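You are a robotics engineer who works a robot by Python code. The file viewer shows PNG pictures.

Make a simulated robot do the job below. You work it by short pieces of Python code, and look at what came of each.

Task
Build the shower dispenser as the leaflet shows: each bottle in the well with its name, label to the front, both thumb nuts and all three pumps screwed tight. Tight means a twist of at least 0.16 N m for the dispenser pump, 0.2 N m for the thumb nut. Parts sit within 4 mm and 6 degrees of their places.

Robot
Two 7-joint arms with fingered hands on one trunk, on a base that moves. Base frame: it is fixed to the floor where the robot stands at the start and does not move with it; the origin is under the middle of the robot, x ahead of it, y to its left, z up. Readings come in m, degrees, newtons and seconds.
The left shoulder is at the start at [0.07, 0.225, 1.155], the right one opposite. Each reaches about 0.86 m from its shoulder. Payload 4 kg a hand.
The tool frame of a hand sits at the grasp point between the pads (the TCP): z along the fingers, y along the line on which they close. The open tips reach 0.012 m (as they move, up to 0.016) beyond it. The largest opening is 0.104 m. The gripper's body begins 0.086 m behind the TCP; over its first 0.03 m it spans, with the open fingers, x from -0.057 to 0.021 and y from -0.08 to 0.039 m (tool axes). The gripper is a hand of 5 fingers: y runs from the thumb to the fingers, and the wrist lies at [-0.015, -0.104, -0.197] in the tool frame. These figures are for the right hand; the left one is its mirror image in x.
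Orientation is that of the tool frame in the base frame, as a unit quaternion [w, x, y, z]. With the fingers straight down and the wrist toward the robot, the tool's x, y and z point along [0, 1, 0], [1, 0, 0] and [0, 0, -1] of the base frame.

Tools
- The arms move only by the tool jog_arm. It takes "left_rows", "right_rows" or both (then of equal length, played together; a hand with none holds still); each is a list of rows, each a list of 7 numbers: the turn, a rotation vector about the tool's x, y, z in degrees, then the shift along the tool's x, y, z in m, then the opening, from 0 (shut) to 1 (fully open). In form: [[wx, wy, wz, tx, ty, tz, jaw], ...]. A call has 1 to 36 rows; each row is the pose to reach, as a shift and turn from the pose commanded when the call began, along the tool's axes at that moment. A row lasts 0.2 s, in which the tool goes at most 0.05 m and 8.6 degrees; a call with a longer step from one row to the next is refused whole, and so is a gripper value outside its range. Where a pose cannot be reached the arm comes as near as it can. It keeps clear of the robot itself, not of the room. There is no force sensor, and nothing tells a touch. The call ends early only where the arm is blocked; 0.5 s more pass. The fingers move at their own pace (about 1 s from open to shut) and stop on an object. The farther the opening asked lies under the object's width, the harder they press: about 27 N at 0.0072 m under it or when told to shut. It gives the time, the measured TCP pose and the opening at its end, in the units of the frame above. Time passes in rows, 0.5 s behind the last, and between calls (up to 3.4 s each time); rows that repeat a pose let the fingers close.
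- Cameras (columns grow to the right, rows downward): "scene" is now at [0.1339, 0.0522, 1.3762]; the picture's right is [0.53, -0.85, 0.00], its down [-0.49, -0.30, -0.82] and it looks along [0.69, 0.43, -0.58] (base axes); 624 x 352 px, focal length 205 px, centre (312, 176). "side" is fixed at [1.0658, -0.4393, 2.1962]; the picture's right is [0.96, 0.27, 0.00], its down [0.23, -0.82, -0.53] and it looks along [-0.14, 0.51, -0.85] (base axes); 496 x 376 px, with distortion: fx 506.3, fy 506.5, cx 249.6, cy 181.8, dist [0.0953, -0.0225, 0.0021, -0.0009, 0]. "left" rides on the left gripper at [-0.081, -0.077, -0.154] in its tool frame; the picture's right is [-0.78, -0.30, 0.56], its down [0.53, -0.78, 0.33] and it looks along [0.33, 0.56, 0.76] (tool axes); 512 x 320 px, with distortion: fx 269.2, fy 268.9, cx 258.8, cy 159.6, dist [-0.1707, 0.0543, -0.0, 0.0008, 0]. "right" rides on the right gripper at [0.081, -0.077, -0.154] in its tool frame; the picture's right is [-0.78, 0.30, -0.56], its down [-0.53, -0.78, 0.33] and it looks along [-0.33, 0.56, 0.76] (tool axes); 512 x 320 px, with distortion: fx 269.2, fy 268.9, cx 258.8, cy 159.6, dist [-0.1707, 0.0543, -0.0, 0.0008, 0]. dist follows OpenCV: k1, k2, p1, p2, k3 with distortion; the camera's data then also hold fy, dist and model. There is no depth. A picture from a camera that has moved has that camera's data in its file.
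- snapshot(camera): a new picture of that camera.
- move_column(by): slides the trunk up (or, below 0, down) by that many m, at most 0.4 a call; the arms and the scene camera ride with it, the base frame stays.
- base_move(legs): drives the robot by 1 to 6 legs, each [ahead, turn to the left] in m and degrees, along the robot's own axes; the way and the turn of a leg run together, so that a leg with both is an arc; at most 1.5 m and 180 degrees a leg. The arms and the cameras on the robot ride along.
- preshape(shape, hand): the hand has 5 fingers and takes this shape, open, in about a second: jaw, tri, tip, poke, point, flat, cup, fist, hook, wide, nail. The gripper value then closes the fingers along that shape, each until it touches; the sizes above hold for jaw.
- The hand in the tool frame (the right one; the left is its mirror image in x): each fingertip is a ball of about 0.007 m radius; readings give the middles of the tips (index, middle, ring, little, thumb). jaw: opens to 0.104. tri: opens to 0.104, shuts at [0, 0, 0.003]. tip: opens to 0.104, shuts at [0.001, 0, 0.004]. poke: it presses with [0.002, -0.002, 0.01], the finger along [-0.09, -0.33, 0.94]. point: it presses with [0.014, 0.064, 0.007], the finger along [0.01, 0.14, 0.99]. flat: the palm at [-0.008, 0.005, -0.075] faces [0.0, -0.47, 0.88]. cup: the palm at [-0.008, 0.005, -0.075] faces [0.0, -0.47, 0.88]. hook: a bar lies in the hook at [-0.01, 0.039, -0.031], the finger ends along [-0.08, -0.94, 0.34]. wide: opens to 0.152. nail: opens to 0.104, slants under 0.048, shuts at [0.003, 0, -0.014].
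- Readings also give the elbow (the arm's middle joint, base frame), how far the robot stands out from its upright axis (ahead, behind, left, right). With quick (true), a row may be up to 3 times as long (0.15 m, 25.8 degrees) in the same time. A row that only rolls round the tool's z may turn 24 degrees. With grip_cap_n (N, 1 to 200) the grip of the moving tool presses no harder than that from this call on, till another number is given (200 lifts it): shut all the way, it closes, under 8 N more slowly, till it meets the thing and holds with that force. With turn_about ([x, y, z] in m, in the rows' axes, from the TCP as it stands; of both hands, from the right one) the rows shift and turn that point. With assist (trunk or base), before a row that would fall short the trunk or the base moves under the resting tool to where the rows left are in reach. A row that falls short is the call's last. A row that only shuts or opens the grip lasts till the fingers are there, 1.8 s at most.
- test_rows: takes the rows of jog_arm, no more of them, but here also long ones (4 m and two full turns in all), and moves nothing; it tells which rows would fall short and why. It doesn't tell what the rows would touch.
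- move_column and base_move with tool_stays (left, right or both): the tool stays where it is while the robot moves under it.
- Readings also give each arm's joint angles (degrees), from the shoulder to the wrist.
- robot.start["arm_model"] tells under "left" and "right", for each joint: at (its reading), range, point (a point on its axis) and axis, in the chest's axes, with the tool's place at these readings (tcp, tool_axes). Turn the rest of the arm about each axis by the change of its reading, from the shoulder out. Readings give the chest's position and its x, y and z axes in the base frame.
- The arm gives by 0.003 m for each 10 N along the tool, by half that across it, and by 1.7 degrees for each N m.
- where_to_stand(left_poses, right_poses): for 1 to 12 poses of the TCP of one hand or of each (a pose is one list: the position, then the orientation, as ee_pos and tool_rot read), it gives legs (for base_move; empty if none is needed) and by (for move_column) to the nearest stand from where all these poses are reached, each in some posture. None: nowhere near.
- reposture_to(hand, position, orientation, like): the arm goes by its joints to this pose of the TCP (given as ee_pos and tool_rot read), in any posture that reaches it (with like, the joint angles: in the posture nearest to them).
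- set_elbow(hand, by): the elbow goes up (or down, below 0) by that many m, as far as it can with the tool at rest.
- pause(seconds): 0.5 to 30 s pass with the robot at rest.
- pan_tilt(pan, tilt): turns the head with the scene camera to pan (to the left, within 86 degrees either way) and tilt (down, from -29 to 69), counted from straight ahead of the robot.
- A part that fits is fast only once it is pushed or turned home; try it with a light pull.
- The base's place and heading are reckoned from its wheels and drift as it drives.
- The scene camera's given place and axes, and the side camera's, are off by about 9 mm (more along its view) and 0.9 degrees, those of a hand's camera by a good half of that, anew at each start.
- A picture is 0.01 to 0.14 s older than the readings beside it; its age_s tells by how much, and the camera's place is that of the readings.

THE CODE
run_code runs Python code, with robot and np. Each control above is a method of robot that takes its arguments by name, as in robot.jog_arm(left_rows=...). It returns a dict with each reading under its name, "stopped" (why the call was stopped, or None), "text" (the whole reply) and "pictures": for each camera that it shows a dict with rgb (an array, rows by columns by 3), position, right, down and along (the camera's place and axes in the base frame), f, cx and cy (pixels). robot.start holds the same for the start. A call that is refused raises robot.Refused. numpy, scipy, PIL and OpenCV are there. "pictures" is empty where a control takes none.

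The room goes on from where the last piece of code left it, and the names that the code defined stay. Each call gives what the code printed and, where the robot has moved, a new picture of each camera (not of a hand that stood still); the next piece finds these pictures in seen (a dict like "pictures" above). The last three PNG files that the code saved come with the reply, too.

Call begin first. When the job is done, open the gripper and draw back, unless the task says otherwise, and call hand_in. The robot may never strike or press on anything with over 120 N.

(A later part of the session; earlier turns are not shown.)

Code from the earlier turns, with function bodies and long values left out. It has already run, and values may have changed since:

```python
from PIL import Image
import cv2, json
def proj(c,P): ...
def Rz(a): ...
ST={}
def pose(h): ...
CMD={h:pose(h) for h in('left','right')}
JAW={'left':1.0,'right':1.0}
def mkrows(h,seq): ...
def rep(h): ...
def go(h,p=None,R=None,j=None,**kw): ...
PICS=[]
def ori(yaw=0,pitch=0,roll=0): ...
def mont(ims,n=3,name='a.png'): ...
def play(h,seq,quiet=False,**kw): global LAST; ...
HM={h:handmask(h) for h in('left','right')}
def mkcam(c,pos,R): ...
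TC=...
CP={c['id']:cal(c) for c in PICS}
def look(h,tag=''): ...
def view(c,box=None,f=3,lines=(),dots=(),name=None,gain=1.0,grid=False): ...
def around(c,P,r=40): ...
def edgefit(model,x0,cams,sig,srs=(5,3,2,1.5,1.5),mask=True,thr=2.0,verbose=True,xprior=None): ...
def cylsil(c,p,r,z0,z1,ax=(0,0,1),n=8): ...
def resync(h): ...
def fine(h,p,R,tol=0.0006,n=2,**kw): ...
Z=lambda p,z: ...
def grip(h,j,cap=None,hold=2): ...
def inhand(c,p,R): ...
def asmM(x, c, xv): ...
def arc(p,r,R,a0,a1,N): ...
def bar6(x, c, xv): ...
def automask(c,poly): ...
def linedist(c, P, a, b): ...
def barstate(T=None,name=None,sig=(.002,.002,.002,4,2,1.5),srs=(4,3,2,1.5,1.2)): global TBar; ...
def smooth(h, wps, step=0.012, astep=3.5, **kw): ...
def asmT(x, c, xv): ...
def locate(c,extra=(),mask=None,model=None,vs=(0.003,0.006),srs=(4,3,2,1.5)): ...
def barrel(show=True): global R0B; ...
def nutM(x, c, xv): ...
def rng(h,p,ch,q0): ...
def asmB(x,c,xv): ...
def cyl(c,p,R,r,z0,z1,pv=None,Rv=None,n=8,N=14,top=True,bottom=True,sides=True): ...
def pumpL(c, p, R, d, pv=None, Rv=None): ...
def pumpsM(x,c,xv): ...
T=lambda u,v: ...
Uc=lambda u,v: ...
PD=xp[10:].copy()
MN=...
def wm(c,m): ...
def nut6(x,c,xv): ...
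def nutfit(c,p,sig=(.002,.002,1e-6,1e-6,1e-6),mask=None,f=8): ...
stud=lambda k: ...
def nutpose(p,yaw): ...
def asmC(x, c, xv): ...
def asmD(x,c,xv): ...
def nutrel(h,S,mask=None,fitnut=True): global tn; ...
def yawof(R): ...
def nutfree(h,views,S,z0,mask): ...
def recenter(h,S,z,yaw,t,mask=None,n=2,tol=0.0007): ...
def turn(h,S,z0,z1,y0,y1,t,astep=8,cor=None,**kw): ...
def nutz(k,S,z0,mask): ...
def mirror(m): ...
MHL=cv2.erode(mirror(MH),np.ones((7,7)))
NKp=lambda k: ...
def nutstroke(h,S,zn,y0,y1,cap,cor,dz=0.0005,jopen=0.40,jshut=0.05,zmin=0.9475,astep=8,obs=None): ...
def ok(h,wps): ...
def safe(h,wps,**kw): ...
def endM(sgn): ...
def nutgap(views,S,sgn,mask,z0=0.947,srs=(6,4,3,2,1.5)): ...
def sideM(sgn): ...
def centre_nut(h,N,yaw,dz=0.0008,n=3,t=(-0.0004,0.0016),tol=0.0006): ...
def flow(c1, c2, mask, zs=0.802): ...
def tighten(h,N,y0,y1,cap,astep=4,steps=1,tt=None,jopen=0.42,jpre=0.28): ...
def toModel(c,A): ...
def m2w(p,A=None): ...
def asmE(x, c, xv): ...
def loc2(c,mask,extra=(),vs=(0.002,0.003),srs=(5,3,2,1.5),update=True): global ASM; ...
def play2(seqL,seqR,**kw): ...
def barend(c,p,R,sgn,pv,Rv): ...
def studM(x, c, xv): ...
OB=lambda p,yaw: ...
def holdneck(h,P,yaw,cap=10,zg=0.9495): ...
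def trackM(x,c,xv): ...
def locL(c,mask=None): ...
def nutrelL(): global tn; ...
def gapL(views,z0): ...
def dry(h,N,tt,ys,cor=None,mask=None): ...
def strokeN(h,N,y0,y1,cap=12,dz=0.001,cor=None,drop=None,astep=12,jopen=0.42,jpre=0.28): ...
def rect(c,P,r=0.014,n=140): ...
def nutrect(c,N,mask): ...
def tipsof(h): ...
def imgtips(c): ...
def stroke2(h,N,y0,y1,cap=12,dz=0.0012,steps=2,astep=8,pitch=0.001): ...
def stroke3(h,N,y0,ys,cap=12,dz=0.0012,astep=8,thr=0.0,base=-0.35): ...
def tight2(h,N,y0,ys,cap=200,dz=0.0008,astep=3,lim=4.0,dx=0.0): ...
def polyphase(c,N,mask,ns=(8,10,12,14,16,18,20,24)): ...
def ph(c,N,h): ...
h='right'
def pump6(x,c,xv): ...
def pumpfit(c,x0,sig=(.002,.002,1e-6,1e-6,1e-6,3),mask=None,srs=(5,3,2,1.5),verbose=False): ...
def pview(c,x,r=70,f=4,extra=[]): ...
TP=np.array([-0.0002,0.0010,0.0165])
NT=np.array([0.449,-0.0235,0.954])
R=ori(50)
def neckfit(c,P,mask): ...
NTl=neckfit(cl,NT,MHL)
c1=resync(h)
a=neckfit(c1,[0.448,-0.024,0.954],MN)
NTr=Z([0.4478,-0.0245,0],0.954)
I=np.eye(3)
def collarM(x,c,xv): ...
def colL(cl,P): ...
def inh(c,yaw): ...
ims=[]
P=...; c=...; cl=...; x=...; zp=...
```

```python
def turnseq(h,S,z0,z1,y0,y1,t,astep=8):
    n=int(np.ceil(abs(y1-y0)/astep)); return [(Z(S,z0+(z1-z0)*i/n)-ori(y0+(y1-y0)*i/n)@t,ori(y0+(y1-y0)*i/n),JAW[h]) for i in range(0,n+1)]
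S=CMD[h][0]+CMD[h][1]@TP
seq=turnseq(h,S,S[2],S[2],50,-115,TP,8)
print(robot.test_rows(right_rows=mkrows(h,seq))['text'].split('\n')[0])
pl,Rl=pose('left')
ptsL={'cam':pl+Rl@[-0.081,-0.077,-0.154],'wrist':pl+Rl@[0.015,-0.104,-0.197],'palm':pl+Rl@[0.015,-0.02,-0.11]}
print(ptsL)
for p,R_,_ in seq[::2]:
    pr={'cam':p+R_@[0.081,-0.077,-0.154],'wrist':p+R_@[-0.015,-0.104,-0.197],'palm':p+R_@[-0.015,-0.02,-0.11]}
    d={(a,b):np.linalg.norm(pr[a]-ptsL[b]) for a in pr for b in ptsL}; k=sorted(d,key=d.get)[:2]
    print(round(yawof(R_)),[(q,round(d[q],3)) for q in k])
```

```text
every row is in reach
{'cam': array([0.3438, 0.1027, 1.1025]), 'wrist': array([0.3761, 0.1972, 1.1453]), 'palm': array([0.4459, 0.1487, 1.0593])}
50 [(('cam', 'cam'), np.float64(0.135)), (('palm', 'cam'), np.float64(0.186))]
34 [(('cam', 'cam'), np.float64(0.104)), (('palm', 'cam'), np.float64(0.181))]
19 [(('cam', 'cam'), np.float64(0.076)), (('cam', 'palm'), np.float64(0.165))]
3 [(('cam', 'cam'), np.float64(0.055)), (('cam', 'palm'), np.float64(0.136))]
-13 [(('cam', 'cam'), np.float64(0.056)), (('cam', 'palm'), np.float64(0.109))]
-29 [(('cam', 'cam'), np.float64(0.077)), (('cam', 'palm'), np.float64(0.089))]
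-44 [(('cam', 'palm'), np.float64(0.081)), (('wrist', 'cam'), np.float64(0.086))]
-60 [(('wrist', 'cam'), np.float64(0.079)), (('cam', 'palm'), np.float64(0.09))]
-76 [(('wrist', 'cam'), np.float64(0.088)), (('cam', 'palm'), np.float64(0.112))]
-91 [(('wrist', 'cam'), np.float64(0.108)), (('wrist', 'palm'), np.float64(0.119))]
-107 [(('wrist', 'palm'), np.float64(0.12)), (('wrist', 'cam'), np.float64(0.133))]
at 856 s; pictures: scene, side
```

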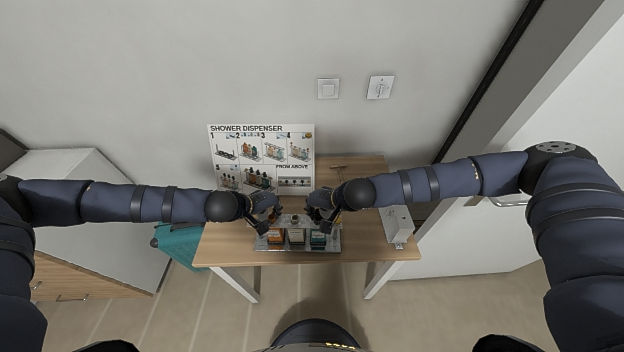

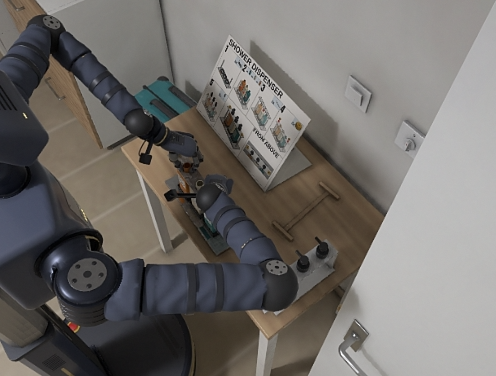

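```python
def camat(h,p,R,c0):
    return mkcam(c0,p+R@TC[h][0],R@TC[h][1])
for yw in (-55,-45,-35,-25,-15):
    for pit,rol in ((0,0),(15,0),(25,0)):
        Rl=ori(yw,pit,rol); pl=np.array([0.459,0.186,0.949]); k=camat('left',pl,Rl,cl)
        ptsL={'cam':pl+Rl@[-0.081,-0.077,-0.154],'wrist':pl+Rl@[0.015,-0.104,-0.197],'palm':pl+Rl@[0.015,-0.02,-0.11],'knk':pl+Rl@[0.01,0.03,-0.07]}
        o=[]
        for SS in (S,S+[0.003,0.075,0]):
            best=9
            for p,R_,_ in turnseq(h,SS,SS[2],SS[2],50,-130,TP,8):
                pr={'cam':p+R_@[0.081,-0.077,-0.154],'wrist':p+R_@[-0.015,-0.104,-0.197],'palm':p+R_@[-0.015,-0.02,-0.11]}
                d={(a,b):np.linalg.norm(pr[a]-ptsL[b]) for a in pr for b in ptsL}; q=min(d,key=d.get)
                if d[q]<best: best=d[q]; bq=(q,round(yawof(R_)))
            o.append((round(float(best),3),bq))
        print(yw,pit,np.round(proj(k,np.array([[0.448,-0.024,0.94],[0.452,0.05,0.94]]))).tolist(),o)
```

```text
-55 0 [[320.0, -5.0], [306.0, 55.0]] [(0.125, (('cam', 'knk'), -52)), (0.071, (('cam', 'cam'), -13))]
-55 15 [[339.0, 29.0], [321.0, 77.0]] [(0.131, (('cam', 'knk'), -52)), (0.092, (('cam', 'knk'), -52))]
-55 25 [[352.0, 50.0], [331.0, 92.0]] [(0.138, (('cam', 'knk'), -52)), (0.094, (('cam', 'knk'), -52))]
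-45 0 [[356.0, -12.0], [331.0, 53.0]] [(0.118, (('cam', 'cam'), -20)), (0.056, (('cam', 'cam'), -5))]
-45 15 [[371.0, 19.0], [343.0, 73.0]] [(0.133, (('cam', 'knk'), -52)), (0.092, (('cam', 'knk'), -52))]
-45 25 [[381.0, 40.0], [352.0, 87.0]] [(0.139, (('cam', 'knk'), -52)), (0.094, (('cam', 'knk'), -52))]
-35 0 [[397.0, -16.0], [357.0, 55.0]] [(0.1, (('cam', 'cam'), -13)), (0.04, (('cam', 'cam'), -5))]
-35 15 [[406.0, 13.0], [367.0, 72.0]] [(0.135, (('cam', 'knk'), -52)), (0.083, (('cam', 'cam'), 3))]
-35 25 [[414.0, 31.0], [374.0, 84.0]] [(0.14, (('cam', 'knk'), -52)), (0.094, (('cam', 'knk'), -52))]
-25 0 [[442.0, -13.0], [385.0, 62.0]] [(0.081, (('cam', 'cam'), -13)), (0.024, (('cam', 'cam'), 3))]
-25 15 [[448.0, 10.0], [391.0, 75.0]] [(0.117, (('cam', 'cam'), -13)), (0.067, (('cam', 'cam'), 3))]
-25 25 [[453.0, 26.0], [396.0, 85.0]] [(0.14, (('cam', 'knk'), -44)), (0.094, (('cam', 'knk'), -52))]
-15 0 [[497.0, -5.0], [412.0, 75.0]] [(0.062, (('cam', 'cam'), -13)), (0.011, (('cam', 'cam'), 3))]
-15 15 [[498.0, 12.0], [416.0, 84.0]] [(0.095, (('cam', 'cam'), -5)), (0.051, (('cam', 'cam'), 11))]
-15 25 [[501.0, 22.0], [420.0, 90.0]] [(0.119, (('cam', 'cam'), -5)), (0.081, (('cam', 'cam'), 11))]
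at 856 s; pictures: none, as the robot has not moved
```

```python
def sideL(al,yaw=0):
    a=np.radians(al); x=np.array([0,np.sin(a),-np.cos(a)]); z=np.array([0,-np.cos(a),-np.sin(a)]); return Rz(yaw)@np.c_[x,np.cross(z,x),z]
PO=np.array([0.4595,0.186,0.885])
pl,Rl=CMD['left']
for al in (10,20,35):
    for yw in (-10,10,30):
        Rs=sideL(al,yw)
        wps=[(Z(pl,1.0),Rl,0.42),(np.array([0.45,0.26,1.0]),ori(0),0.42),(np.array([0.45,0.28,0.96]),Rs,0.42),(PO-Rs[:,2]*0.07,Rs,0.42),(PO,Rs,0.42)]
        print(al,yw,ok('left',wps))
```

```text
10 -10 True
10 10 True
10 30 True
20 -10 True
20 10 True
20 30 True
35 -10 True
35 10 True
35 30 True
at 856 s; pictures: scene, side
```

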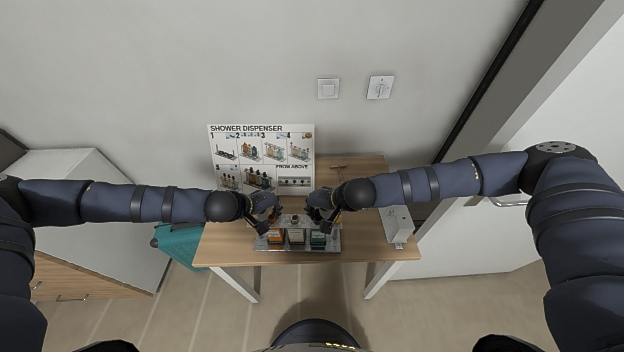

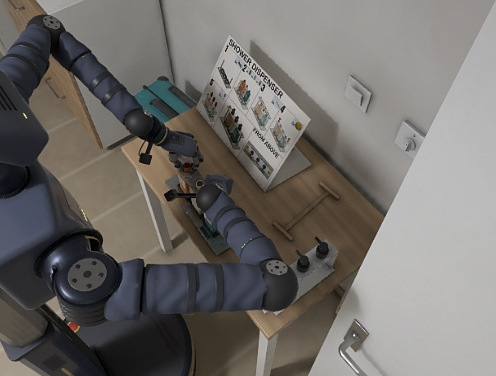

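```python
h='right'
p,R=CMD[h]; go(h,p+[0,0,0.0015],R,quiet=True); grip(h,0.5,hold=2)
c=resync(h); cl=look('left'); x=colL(cl,np.array([0.448,-0.024,0.943])); print('collar at rest',x)
resync('left'); grip('left',0.42,hold=2)
pl,Rl=CMD['left']; Rs=sideL(20,10)
wps=[(Z(pl,1.0),Rl,0.42),(np.array([0.45,0.26,1.0]),ori(0),0.42),(np.array([0.44,0.29,0.96]),Rs,0.42),(PO-Rs[:,2]*0.06,Rs,0.42)]
safe('left',wps,step=0.02)
cl=resync('left')
view(cl,None,3,cyl(cl,Z(PO,0.81),I,0.006,0,0.118)+pump6([*x,0,0,140],cl,np.array([*x,0,0,140])) if False else cyl(cl,Z(PO,0.81),I,0.006,0,0.118)+cyl(cl,x,I,PD[0],0,PD[1]),name='a.png',gain=1.3);
```

```text
right width 0.0519 tips [[7.8, 33.8, 3.3], [-8.9, 32.8, 4.2], [0.2, -33.7, 2.4]]
collar at rest [ 0.4472 -0.0241  0.9432]
left width 0.0421 tips [[-8.4, 28.8, 4.0], [9.7, 29.7, 4.1], [1.6, -30.5, 2.8]]
left p [0.4484 0.2388 0.9054] err mm [-1.3 -2.7 -0.1] rot err [-0.11  0.07 -0.21] w 0.0421 q [-7.8, 54.7, -30.0, 91.1, -8.9, 23.9, 125.8] elb [0.07 0.49 1.13] t 866.4
at 866 s; pictures: scene, right, left, side, a.png
```

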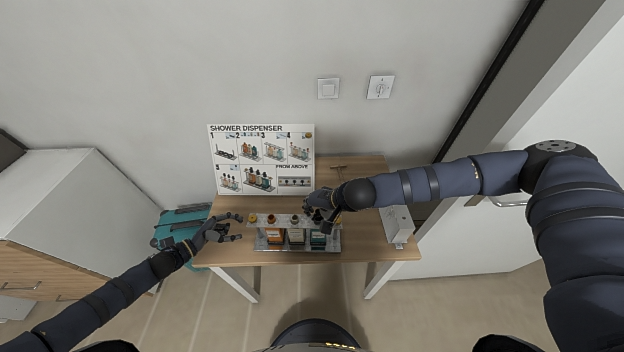

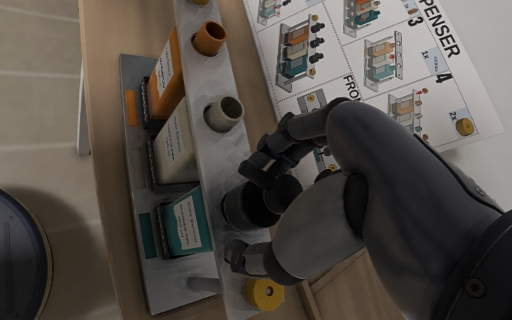

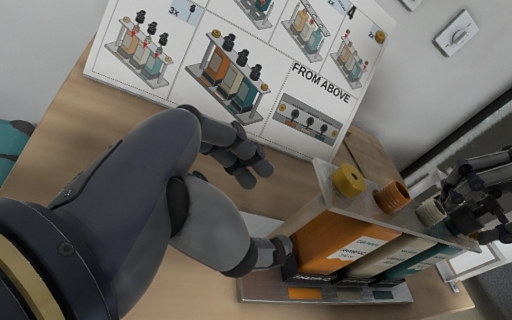

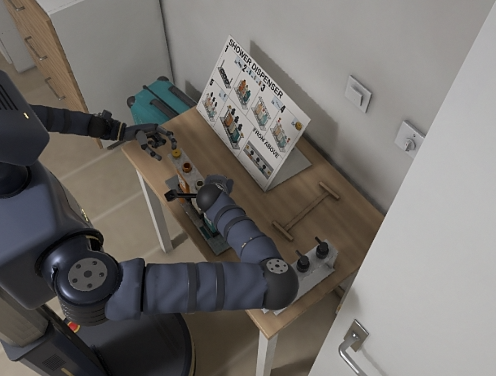

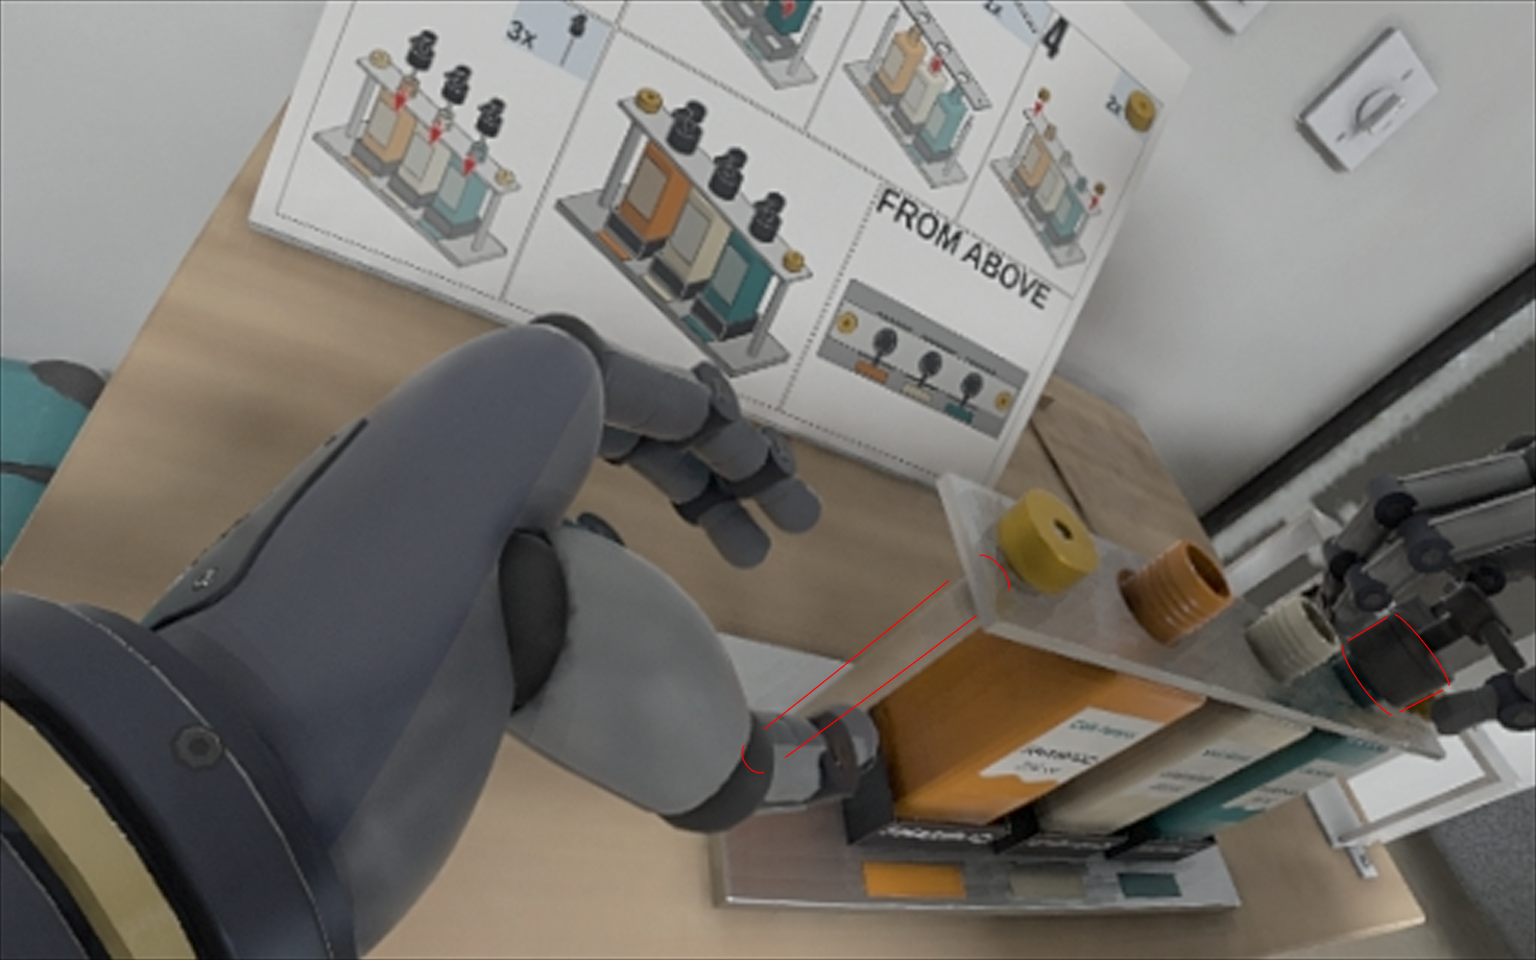

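```python
pts=np.array([[0.448,-0.024,0.935],[0.448,-0.024,0.985],[0.452,0.05,0.935],[0.456,0.124,0.935],[0.456,0.124,0.985]])
for al in (5,12,20):
    for yw in (-30,-20,-10,0):
        for zz in (0.885,0.90):
            Rs=sideL(al,yw); k=camat('left',Z(PO,zz),Rs,cl)
            print(al,yw,zz,np.round(k['position'],3),np.round(proj(k,pts)).astype(int).tolist())
```

```text
5 -30 0.885 [0.465 0.355 0.977] [[353, 149], [384, 128], [346, 153], [335, 159], [386, 124]]
5 -30 0.9 [0.465 0.355 0.992] [[343, 155], [374, 134], [335, 161], [321, 169], [371, 135]]
5 -20 0.885 [0.436 0.353 0.977] [[368, 172], [401, 150], [358, 171], [343, 170], [394, 135]]
5 -20 0.9 [0.436 0.353 0.992] [[359, 178], [391, 157], [347, 178], [328, 179], [378, 146]]
5 -10 0.885 [0.407 0.347 0.977] [[383, 195], [418, 174], [370, 190], [349, 181], [403, 146]]
5 -10 0.9 [0.407 0.347 0.992] [[373, 201], [407, 181], [358, 197], [334, 190], [386, 157]]
5 0 0.885 [0.38  0.335 0.977] [[398, 220], [435, 199], [381, 209], [356, 192], [411, 157]]
5 0 0.9 [0.38  0.335 0.992] [[388, 226], [424, 206], [369, 216], [340, 201], [394, 168]]
12 -30 0.885 [0.459 0.344 0.995] [[365, 138], [396, 113], [355, 143], [339, 152], [389, 113]]
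12 -30 0.9 [0.459 0.344 1.01 ] [[356, 145], [386, 121], [344, 152], [325, 163], [373, 125]]
12 -20 0.885 [0.432 0.342 0.995] [[382, 160], [415, 136], [368, 161], [347, 163], [398, 124]]
12 -20 0.9 [0.432 0.342 1.01 ] [[373, 167], [405, 143], [357, 169], [333, 173], [382, 136]]
12 -10 0.885 [0.405 0.334 0.995] [[399, 184], [434, 160], [381, 180], [354, 174], [407, 135]]
12 -10 0.9 [0.405 0.334 1.01 ] [[389, 190], [423, 167], [370, 188], [339, 184], [390, 147]]
12 0 0.885 [0.38  0.323 0.995] [[416, 209], [454, 186], [394, 200], [361, 185], [416, 146]]
12 0 0.9 [0.38  0.323 1.01 ] [[405, 215], [442, 193], [381, 207], [346, 195], [398, 159]]
20 -30 0.885 [0.451 0.33  1.013] [[378, 123], [409, 95], [364, 131], [341, 145], [389, 99]]
20 -30 0.9 [0.451 0.33  1.028] [[369, 131], [399, 103], [353, 141], [328, 156], [374, 114]]
20 -20 0.885 [0.426 0.326 1.013] [[398, 145], [431, 117], [379, 149], [350, 155], [400, 110]]
20 -20 0.9 [0.426 0.326 1.028] [[388, 153], [421, 126], [368, 158], [337, 167], [384, 125]]
20 -10 0.885 [0.402 0.318 1.013] [[417, 169], [453, 142], [394, 168], [358, 166], [410, 122]]
20 -10 0.9 [0.402 0.318 1.028] [[407, 176], [442, 150], [382, 177], [344, 178], [393, 136]]
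20 0 0.885 [0.38  0.306 1.013] [[435, 195], [476, 168], [408, 188], [365, 178], [420, 134]]
20 0 0.9 [0.38  0.306 1.028] [[424, 202], [463, 177], [395, 197], [351, 189], [402, 148]]
at 866 s; pictures: none, as the robot has not moved
```

```python
Rs=sideL(12,0); PO=np.array([0.4595,0.186,0.89])
safe('left',[(PO-Rs[:,2]*0.06,Rs,0.42),(PO-Rs[:,2]*0.03,Rs,0.42)],step=0.01,quiet=True)
cl=resync('left')
x=edgefit(nut6,[0.459,0.186,0.9478,0,0],[wm(cl,MHL)],(.003,.001,.002,1e-6,1e-6),srs=(5,3,2,1.5)); 
PO[:2]=x[:2]
cl=fine('left',PO-Rs[:,2]*0.003,Rs,n=1,step=0.006)
im1=view(cl,(200,80,512,280),4,cyl(cl,Z(PO,0.81),I,0.006,0,0.118)+nut6(x,cl,x),gain=1.3)
Image.fromarray(im1).save('a.png')
```

```text
fit [0.4584 0.1834 0.9484 0.     0.    ] n 42 rms px 0.63
left fine err mm [0.1 0.3 1.5] deg [0.05 0.12 0.4 ] w 0.0421 q [4.7, 47.1, -40.7, 78.8, -12.8, 37.0, 129.8] t 869.5
at 869 s; pictures: scene, left, side, a.png
```

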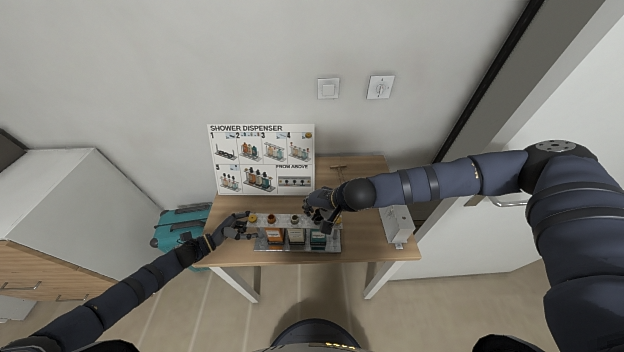

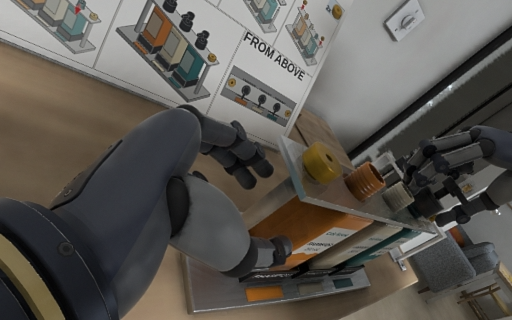

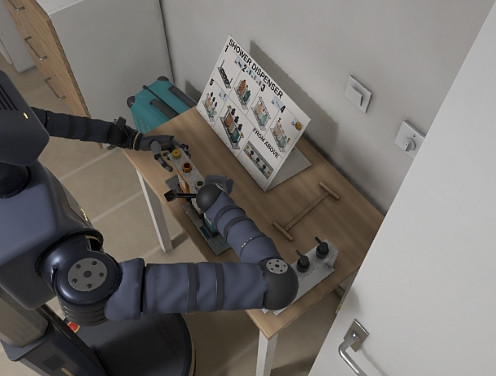

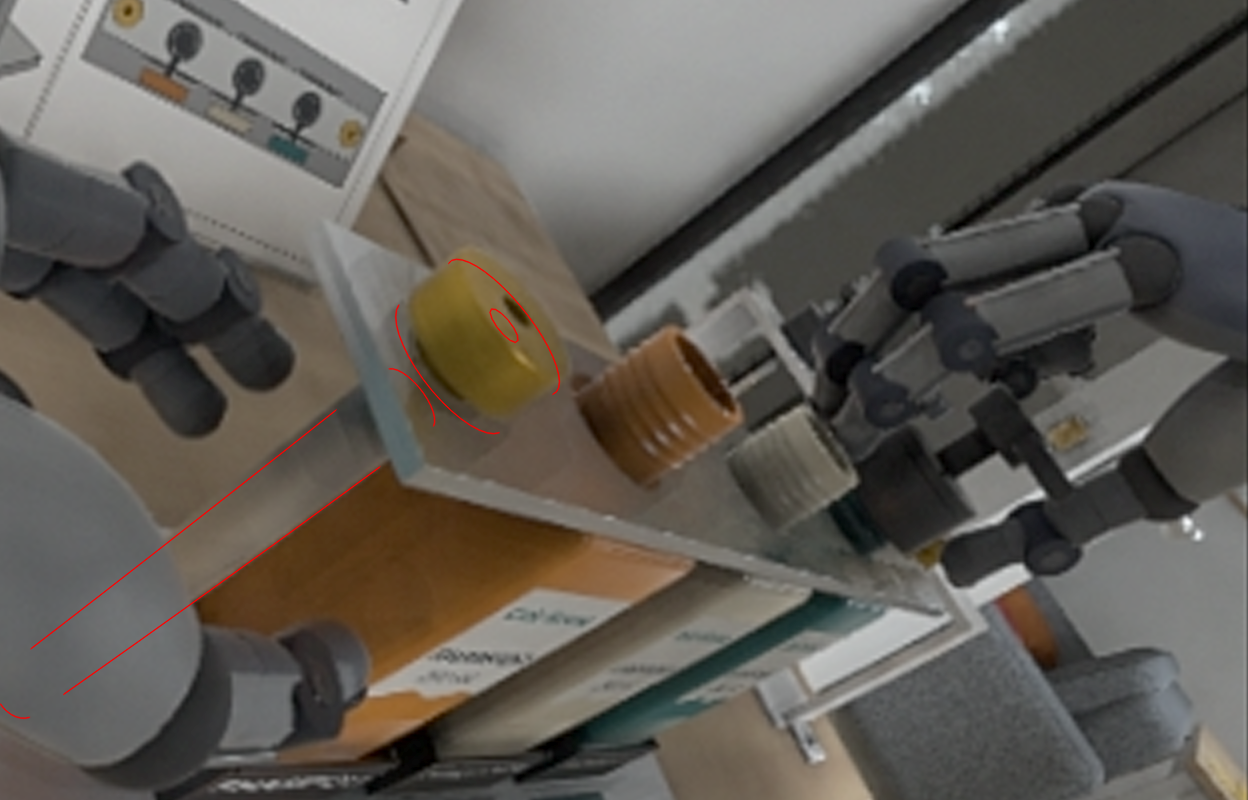

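```python
c0=look('right')
grip('left',0.2,10,hold=2); grip('left',0.0,10,hold=3)
cl=look('left'); c=look('right'); rep('left')
print('right cam flow',flow(c0,c,HM['right']))
d=np.abs(c['rgb'].astype(int)-c0['rgb'].astype(int)).astype(np.uint8)
mont([view(cl,(200,80,512,280),3,gain=1.3),cv2.resize(np.clip(d.astype(int)*4,0,255).astype(np.uint8),(936,600))],2)
```

```text
left width 0.0226 tips [[-9.4, 18.3, 4.1], [9.4, 16.4, 4.9], [0.1, -17.9, 2.6]]
left width 0.0091 tips [[-8.7, 9.9, 4.2], [9.0, 10.4, 3.9], [0.1, -11.6, 2.7]]
left p [0.4584 0.1864 0.8914] err mm [-0.1 -0.3 -0.7] rot err [-0.03 -0.06 -0.06] w 0.0091 q [4.8, 47.1, -40.7, 78.8, -12.8, 37.0, 129.8] elb [0.11 0.46 1.1 ] t 872.4
right cam flow (array([ 0.1467,  0.0406, -0.119 ]), array([-0.005 ,  0.0074, -0.0128]))
at 872 s; pictures: scene, left, side, a.png
```

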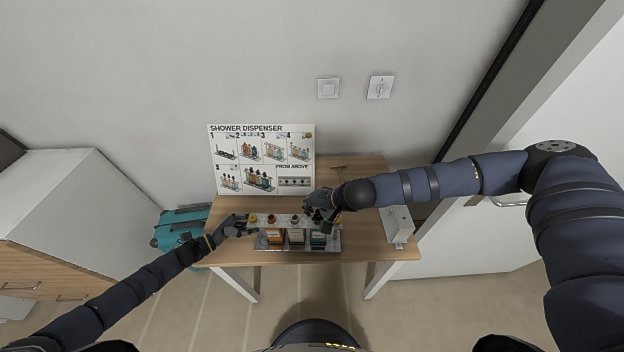

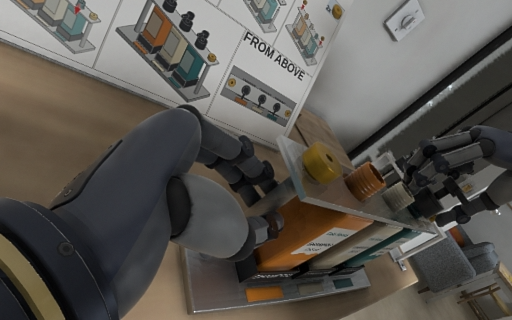

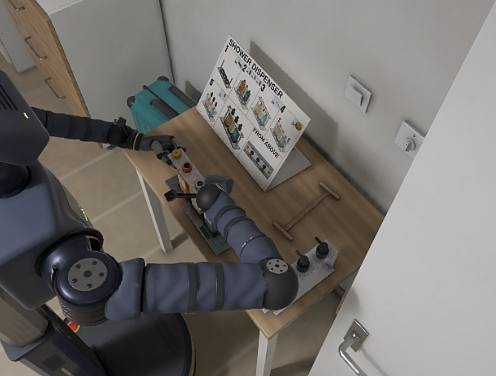

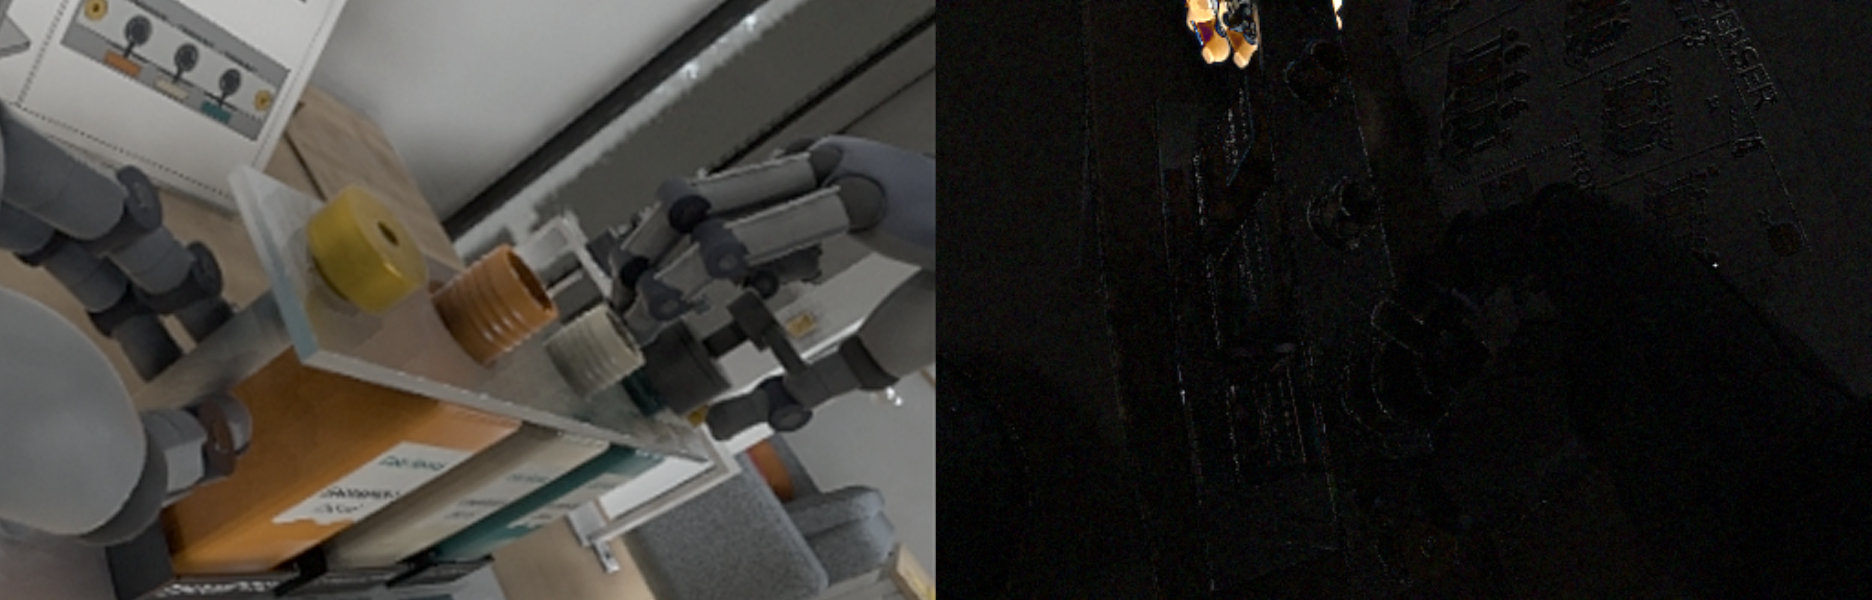

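```python
h='right'
def centre_pump(h,X,yaw,n=2,tol=0.0007,zoff=0.0):
    # X: pump state (xyz of collar bottom, tilts, spout yaw)
    R=ori(yaw); X=np.array(X,float); t=TP*[1 if h=='right' else -1,1,1]+[0,0,zoff]
    for i in range(n+1):
        c=resync(h); X=pumpfit(c,X,sig=(.002,.002,1e-6,1e-6,1e-6,5),srs=(5,3,2,1.5))
        p=X[:3]-R@t; e=c['tp2']-p
        if (np.linalg.norm(e[:2])<tol and abs(e[2])<0.001) or i==n: break
        go(h,p if abs(e[2])>0.004 else c['tp2']-0.8*e,R,quiet=True,step=0.008)
    print('centred err',np.round(e*1000,1),'X',X[[0,1,2,5]]); return X,c,t
def sideview(cl,P,r=32,f=8,lines=()): return view(cl,around(cl,P+[0,0,0.015],r),f,lines,gain=1.8)
XT=np.array([0.4475,-0.024,0.9432,0,0,141])
XT,c,t=centre_pump(h,XT,50)
grip(h,0.36,10,hold=1); grip(h,0.0,10,hold=3)
p,R=CMD[h]; ax=p+R@t; cl=look('left'); CL0=cl; ims=[sideview(cl,XT[:3])]; imr=[pview(c,XT,r=64)]
z=ax[2]-0.001; ys=[50,5,-40,-85,-130]
for a,b in zip(ys[:-1],ys[1:]):
    okk=turn(h,ax,z,z-0.0004,a,b,t,astep=8,quiet=True); z-=0.0004
    c=look(h); cl=look('left'); P=c['tp2']+c['tR2']@t
    x=pumpfit(c,[*P,0,0,b+91],sig=(.002,.002,1e-6,1e-6,1e-6,5))
    print(b,'pos err',np.round((c['tp2']-CMD[h][0])*1000,1),'P',P,'lag',round(yawof(c['tR2'])-b,2),'spout rel',round(x[5]-b,1),tipsof(h),'q',ST['right_joint angles'])
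    ims.append(sideview(cl,XT[:3])); imr.append(pview(c,x,r=64))
    if not okk: break
mont(ims+imr,len(ims))
```

```text
centred err [ 0.2  0.  -1. ] X [  0.4486  -0.0239   0.9432 139.9311]
right width 0.0372 tips [[7.9, 24.5, 4.3], [-9.4, 25.4, 4.7], [0.3, -26.9, 2.8]]
right width 0.0262 tips [[7.9, 19.4, 3.5], [-8.7, 20.3, 4.2], [0.3, -21.3, 2.9]]
5 pos err [ 1.  -0.5 -0.2] P [ 0.4499 -0.0243  0.9407] lag 0.13 spout rel 93.9 [[8.6, 18.7, 4.1], [-8.7, 20.3, 4.2], [-0.9, -20.7, 2.9]] q [67.7, 26.4, -100.8, 117.2, -155.2, 82.8, -85.2]
-40 pos err [ 0.5 -0.7  0.2] P [ 0.4495 -0.0246  0.9406] lag -0.1 spout rel 94.6 [[8.6, 18.7, 4.1], [-9.0, 19.3, 3.9], [-0.2, -21.1, 3.5]] q [72.1, 10.8, -104.2, 104.8, -136.9, 106.4, -42.8]
-85 pos err [-0.2 -1.2 -0.6] P [ 0.4487 -0.0251  0.9394] lag 0.05 spout rel 95.9 [[8.8, 18.5, 4.0], [-8.6, 20.1, 5.3], [-0.8, -21.0, 2.3]] q [79.9, 0.3, -109.6, 85.5, -103.6, 106.9, -6.5]
-130 pos err [ 0.2 -0.5 -0.6] P [ 0.449  -0.0245  0.9391] lag -0.03 spout rel 93.5 [[8.8, 19.5, 4.3], [-9.6, 19.0, 3.3], [0.2, -20.8, 2.9]] q [78.9, -0.6, -107.1, 68.8, -81.4, 105.3, 21.2]
at 883 s; pictures: scene, right, side
```

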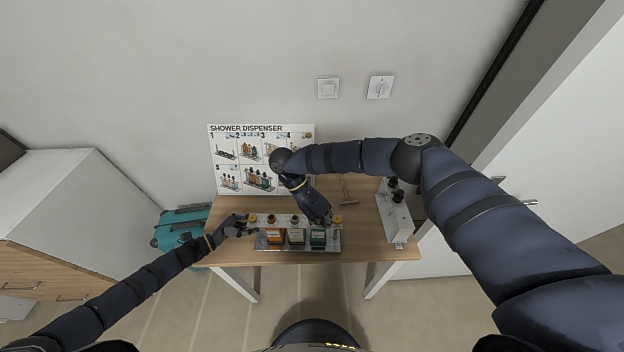

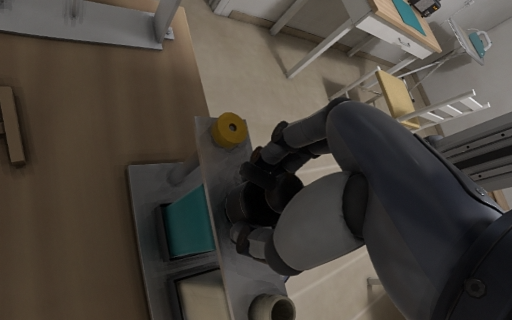

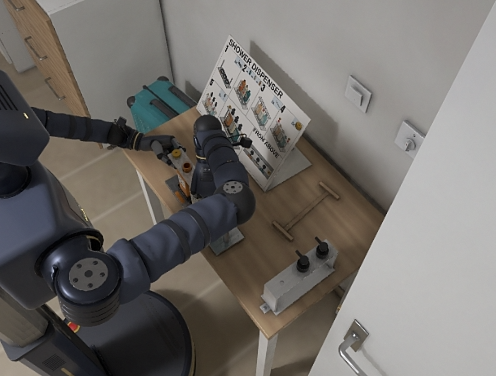

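```python
p,R=CMD[h]; play(h,[(p+[0,0,0.001],R,0.5)]*2,quiet=True)
c=resync(h); cl=look('left')
ims2=ims+[sideview(cl,XT[:3])]
mont(ims2,3)
def collarS(x,c,xv):
    I=np.eye(3); e=c['position']-xv[:3]; a=np.degrees(np.arctan2(e[1],e[0]))
    return [arc(x[:3],PD[0],I,a-20,a+80,20),cylsil(c,x[:3],PD[0],0.001,0.02)[1]]
L0=[k for k in PICS if k['cam']=='left'][-6:]
for k in L0:
    k=CP[k['id']]
    print(edgefit(collarS,[0.448,-0.024,0.943],[wm(k,MHL)],(.002,1e-6,.003),srs=(3,2,1.5),verbose=False))
```

```text
[ 0.4491 -0.024   0.943 ]
[ 0.4508 -0.024   0.9453]
[ 0.4448 -0.024   0.9459]
[ 0.4484 -0.024   0.944 ]
[ 0.448  -0.024   0.9443]
[ 0.4484 -0.024   0.9443]
at 884 s; pictures: scene, right, side, a.png
```

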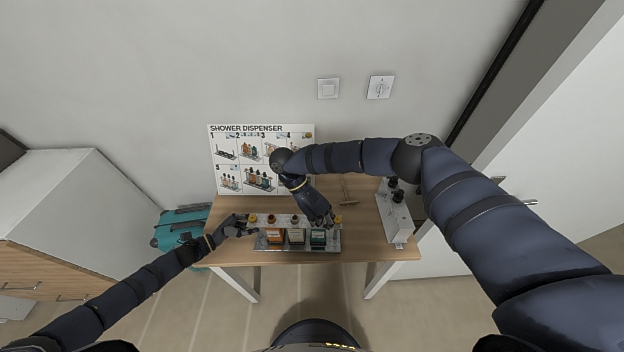

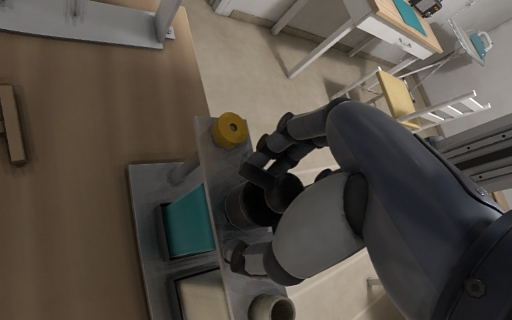

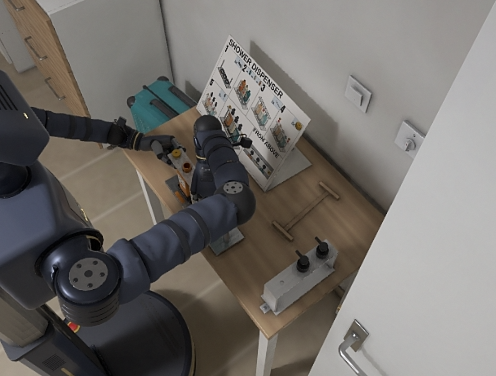

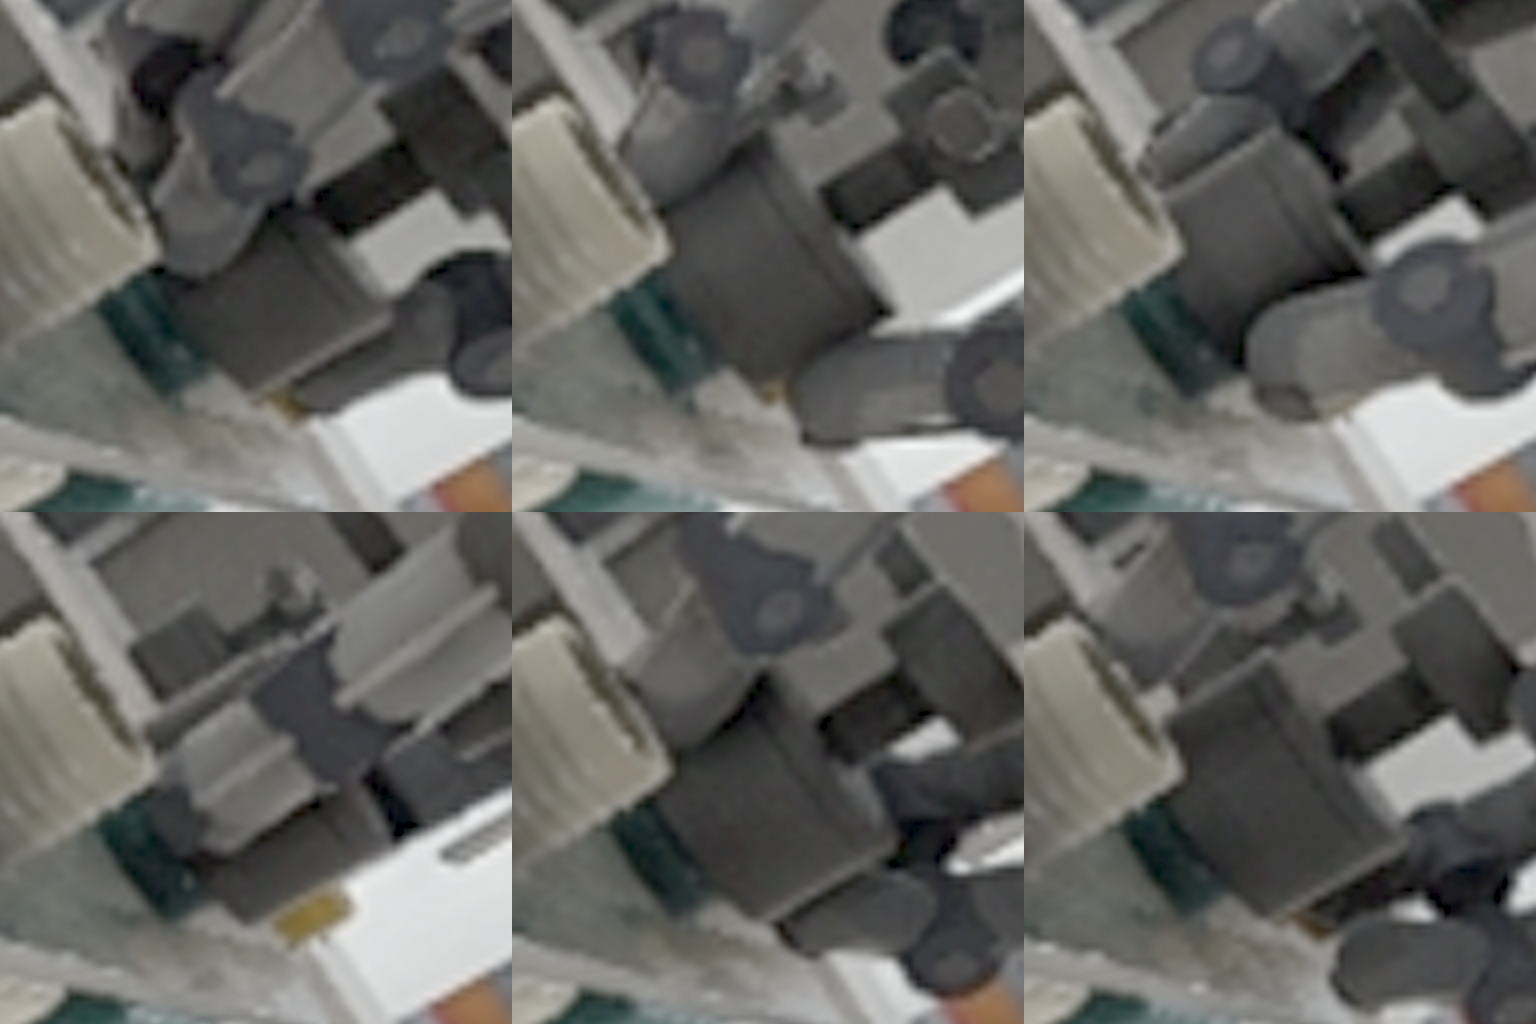

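```python
print(np.round(np.array(ST['right_fingertips'])*1000,1))
XT[2]=0.9417; XT[5]=-36
XT,c,t=centre_pump(h,XT,-130)
S=CMD[h][0]+CMD[h][1]@t
seq=turnseq(h,S,S[2],S[2],-130,-285,t,8)
print(robot.test_rows(right_rows=mkrows(h,seq))['text'].split('\n')[0])
print(ST["right joints allow a turn about the tool's z of"])
Image.fromarray(pview(c,XT,f=6)).save('a.png')
```

```text
[[  9.3  32.4   3.8]
 [ -8.4  33.2   3.6]
 [-25.   -7.5 -54.8]
 [-36.8  -8.6 -61.2]
 [ -0.4 -34.    2.7]]
centred err [-1.2  1.3 -0.8] X [  0.4496  -0.0248   0.9417 -34.5791]
every row is in reach
[150.0, -210.0]
at 885 s; pictures: scene, side, a.png
```

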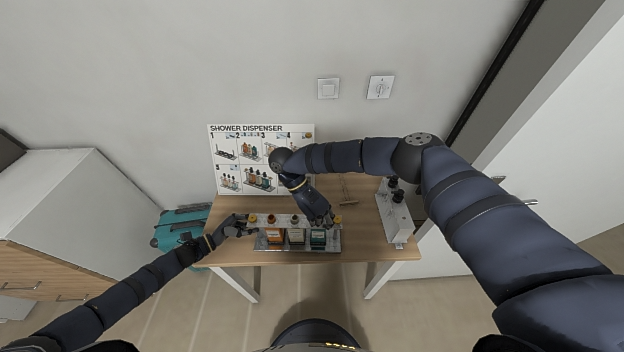

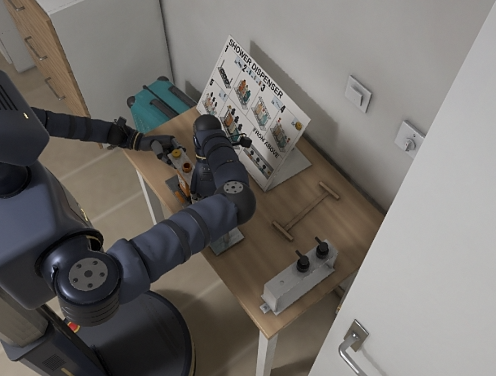

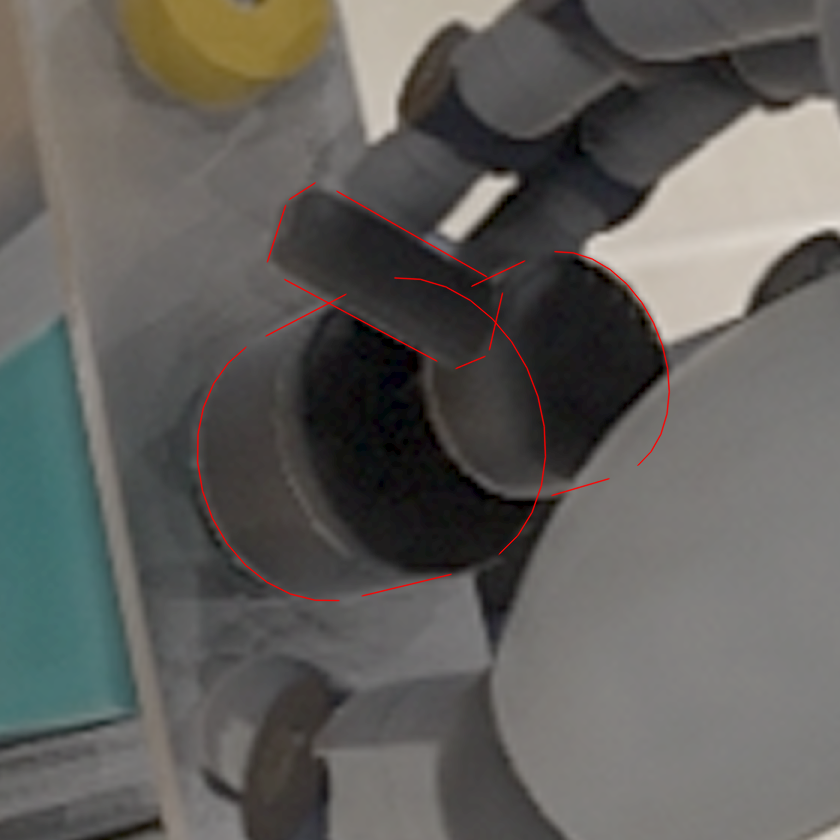

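```python
def wrap(a): return (a+180)%360-180
def spoutrel(c,P,guess):
    best=None
    x=pumpfit(c,[*P,0,0,guess],sig=(.002,.002,1e-6,1e-6,1e-6,8),srs=(7,5,3,2,1.5)); return x
def pstroke(h,X,ys,cap=10,press=0.0003,pitch=0.003,astep=8,stop=8,centre=True,zoff=0.0):
    X=np.array(X,float)
    if centre: X,c,t=centre_pump(h,X,ys[0],zoff=zoff)
    p,R=CMD[h]; play(h,[(p,R,0.36),(p,R,0),(p,R,0),(p,R,0)],quiet=True,grip_cap_n=cap)
    ax=p+R@t; z=ax[2]-press; c=look(h); x=spoutrel(c,c['tp2']+c['tR2']@t,X[5]); rel0=rel=x[5]-ys[0]; imr=[pview(c,x,r=60,f=3)]; hit=False
    print(' closed rel',round(wrap(rel),1),'lag',round(wrap(yawof(c['tR2'])-ys[0]),2),tipsof(h))
    for a,b in zip(ys[:-1],ys[1:]):
        dz=pitch*(a-b)/360; okk=turn(h,ax,z,z-dz,a,b,t,astep=astep,quiet=True); z-=dz
        c=look(h); P=c['tp2']+c['tR2']@t; x=spoutrel(c,P,b+rel); rel=x[5]-b
        print(' ',b,'err',np.round((c['tp2']-CMD[h][0])*1000,1),'lag',round(wrap(yawof(c['tR2'])-b),2),'rel',round(wrap(rel),1),'spout',round(wrap(x[5]),1),tipsof(h))
        imr.append(pview(c,x,r=60,f=3))
        if not okk or abs(rel-rel0)>stop: hit=True; break
    p,R=CMD[h]; play(h,[(p,R,0.5)]*2,quiet=True); c2=look(h)
    X[2]-=pitch*(X[5]-x[5])/360; X[5]=x[5]
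    X=pumpfit(c2,X,sig=(.002,.002,1e-6,1e-6,1e-6,5)); imr.append(pview(c2,X,r=60,f=3))
    print(' open: X',X[[0,1,2]],'spout',round(X[5],1),'spring',*[np.round(v,2) for v in flow(c,c2,HM[h])],'q',ST[h+'_joint angles'],'t',ST['time_s'])
    return X,imr,hit
XT,imr,hit=pstroke(h,XT,[-130,-165,-200,-235,-270])
mont(imr,3)
cl=look('left'); Image.fromarray(sideview(cl,XT[:3])).save('b.png')
```

```text
centred err [-0.3 -0.8 -0.4] X [  0.4497  -0.0254   0.9417 -36.9519]
 closed rel 94.8 lag -0.37 [[9.1, 17.8, 4.4], [-8.1, 19.9, 4.4], [-0.5, -20.9, 3.1]]
  -165 err [0.8 1.1 0.7] lag 0.42 rel 101.3 spout -63.7 [[9.1, 17.8, 4.4], [-8.1, 19.9, 4.4], [1.1, -20.4, 3.0]]
  -200 err [0.5 1.  0.9] lag 0.01 rel 99.6 spout -100.4 [[10.3, 19.2, 4.2], [-8.1, 19.9, 4.4], [1.1, -20.4, 3.0]]
  -235 err [-0.5  1.3  0.2] lag 0.02 rel 100.4 spout -134.6 [[8.8, 18.1, 4.5], [-8.1, 19.9, 4.4], [-0.1, -21.2, 2.9]]
  -270 err [0.2 1.4 0.9] lag 0.3 rel 99.8 spout -170.2 [[8.8, 18.1, 4.5], [-8.1, 19.9, 4.4], [0.5, -21.5, 2.4]]
 open: X [ 0.4483 -0.0241  0.9406] spout -172.4 spring [ 0.61 -0.42  1.14] [ 0.08 -0.05 -0.1 ] q [75.4, 34.6, -101.7, 100.6, -86.7, 39.5, 147.8] t 897.9
at 898 s; pictures: scene, right, side, a.png, b.png
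```

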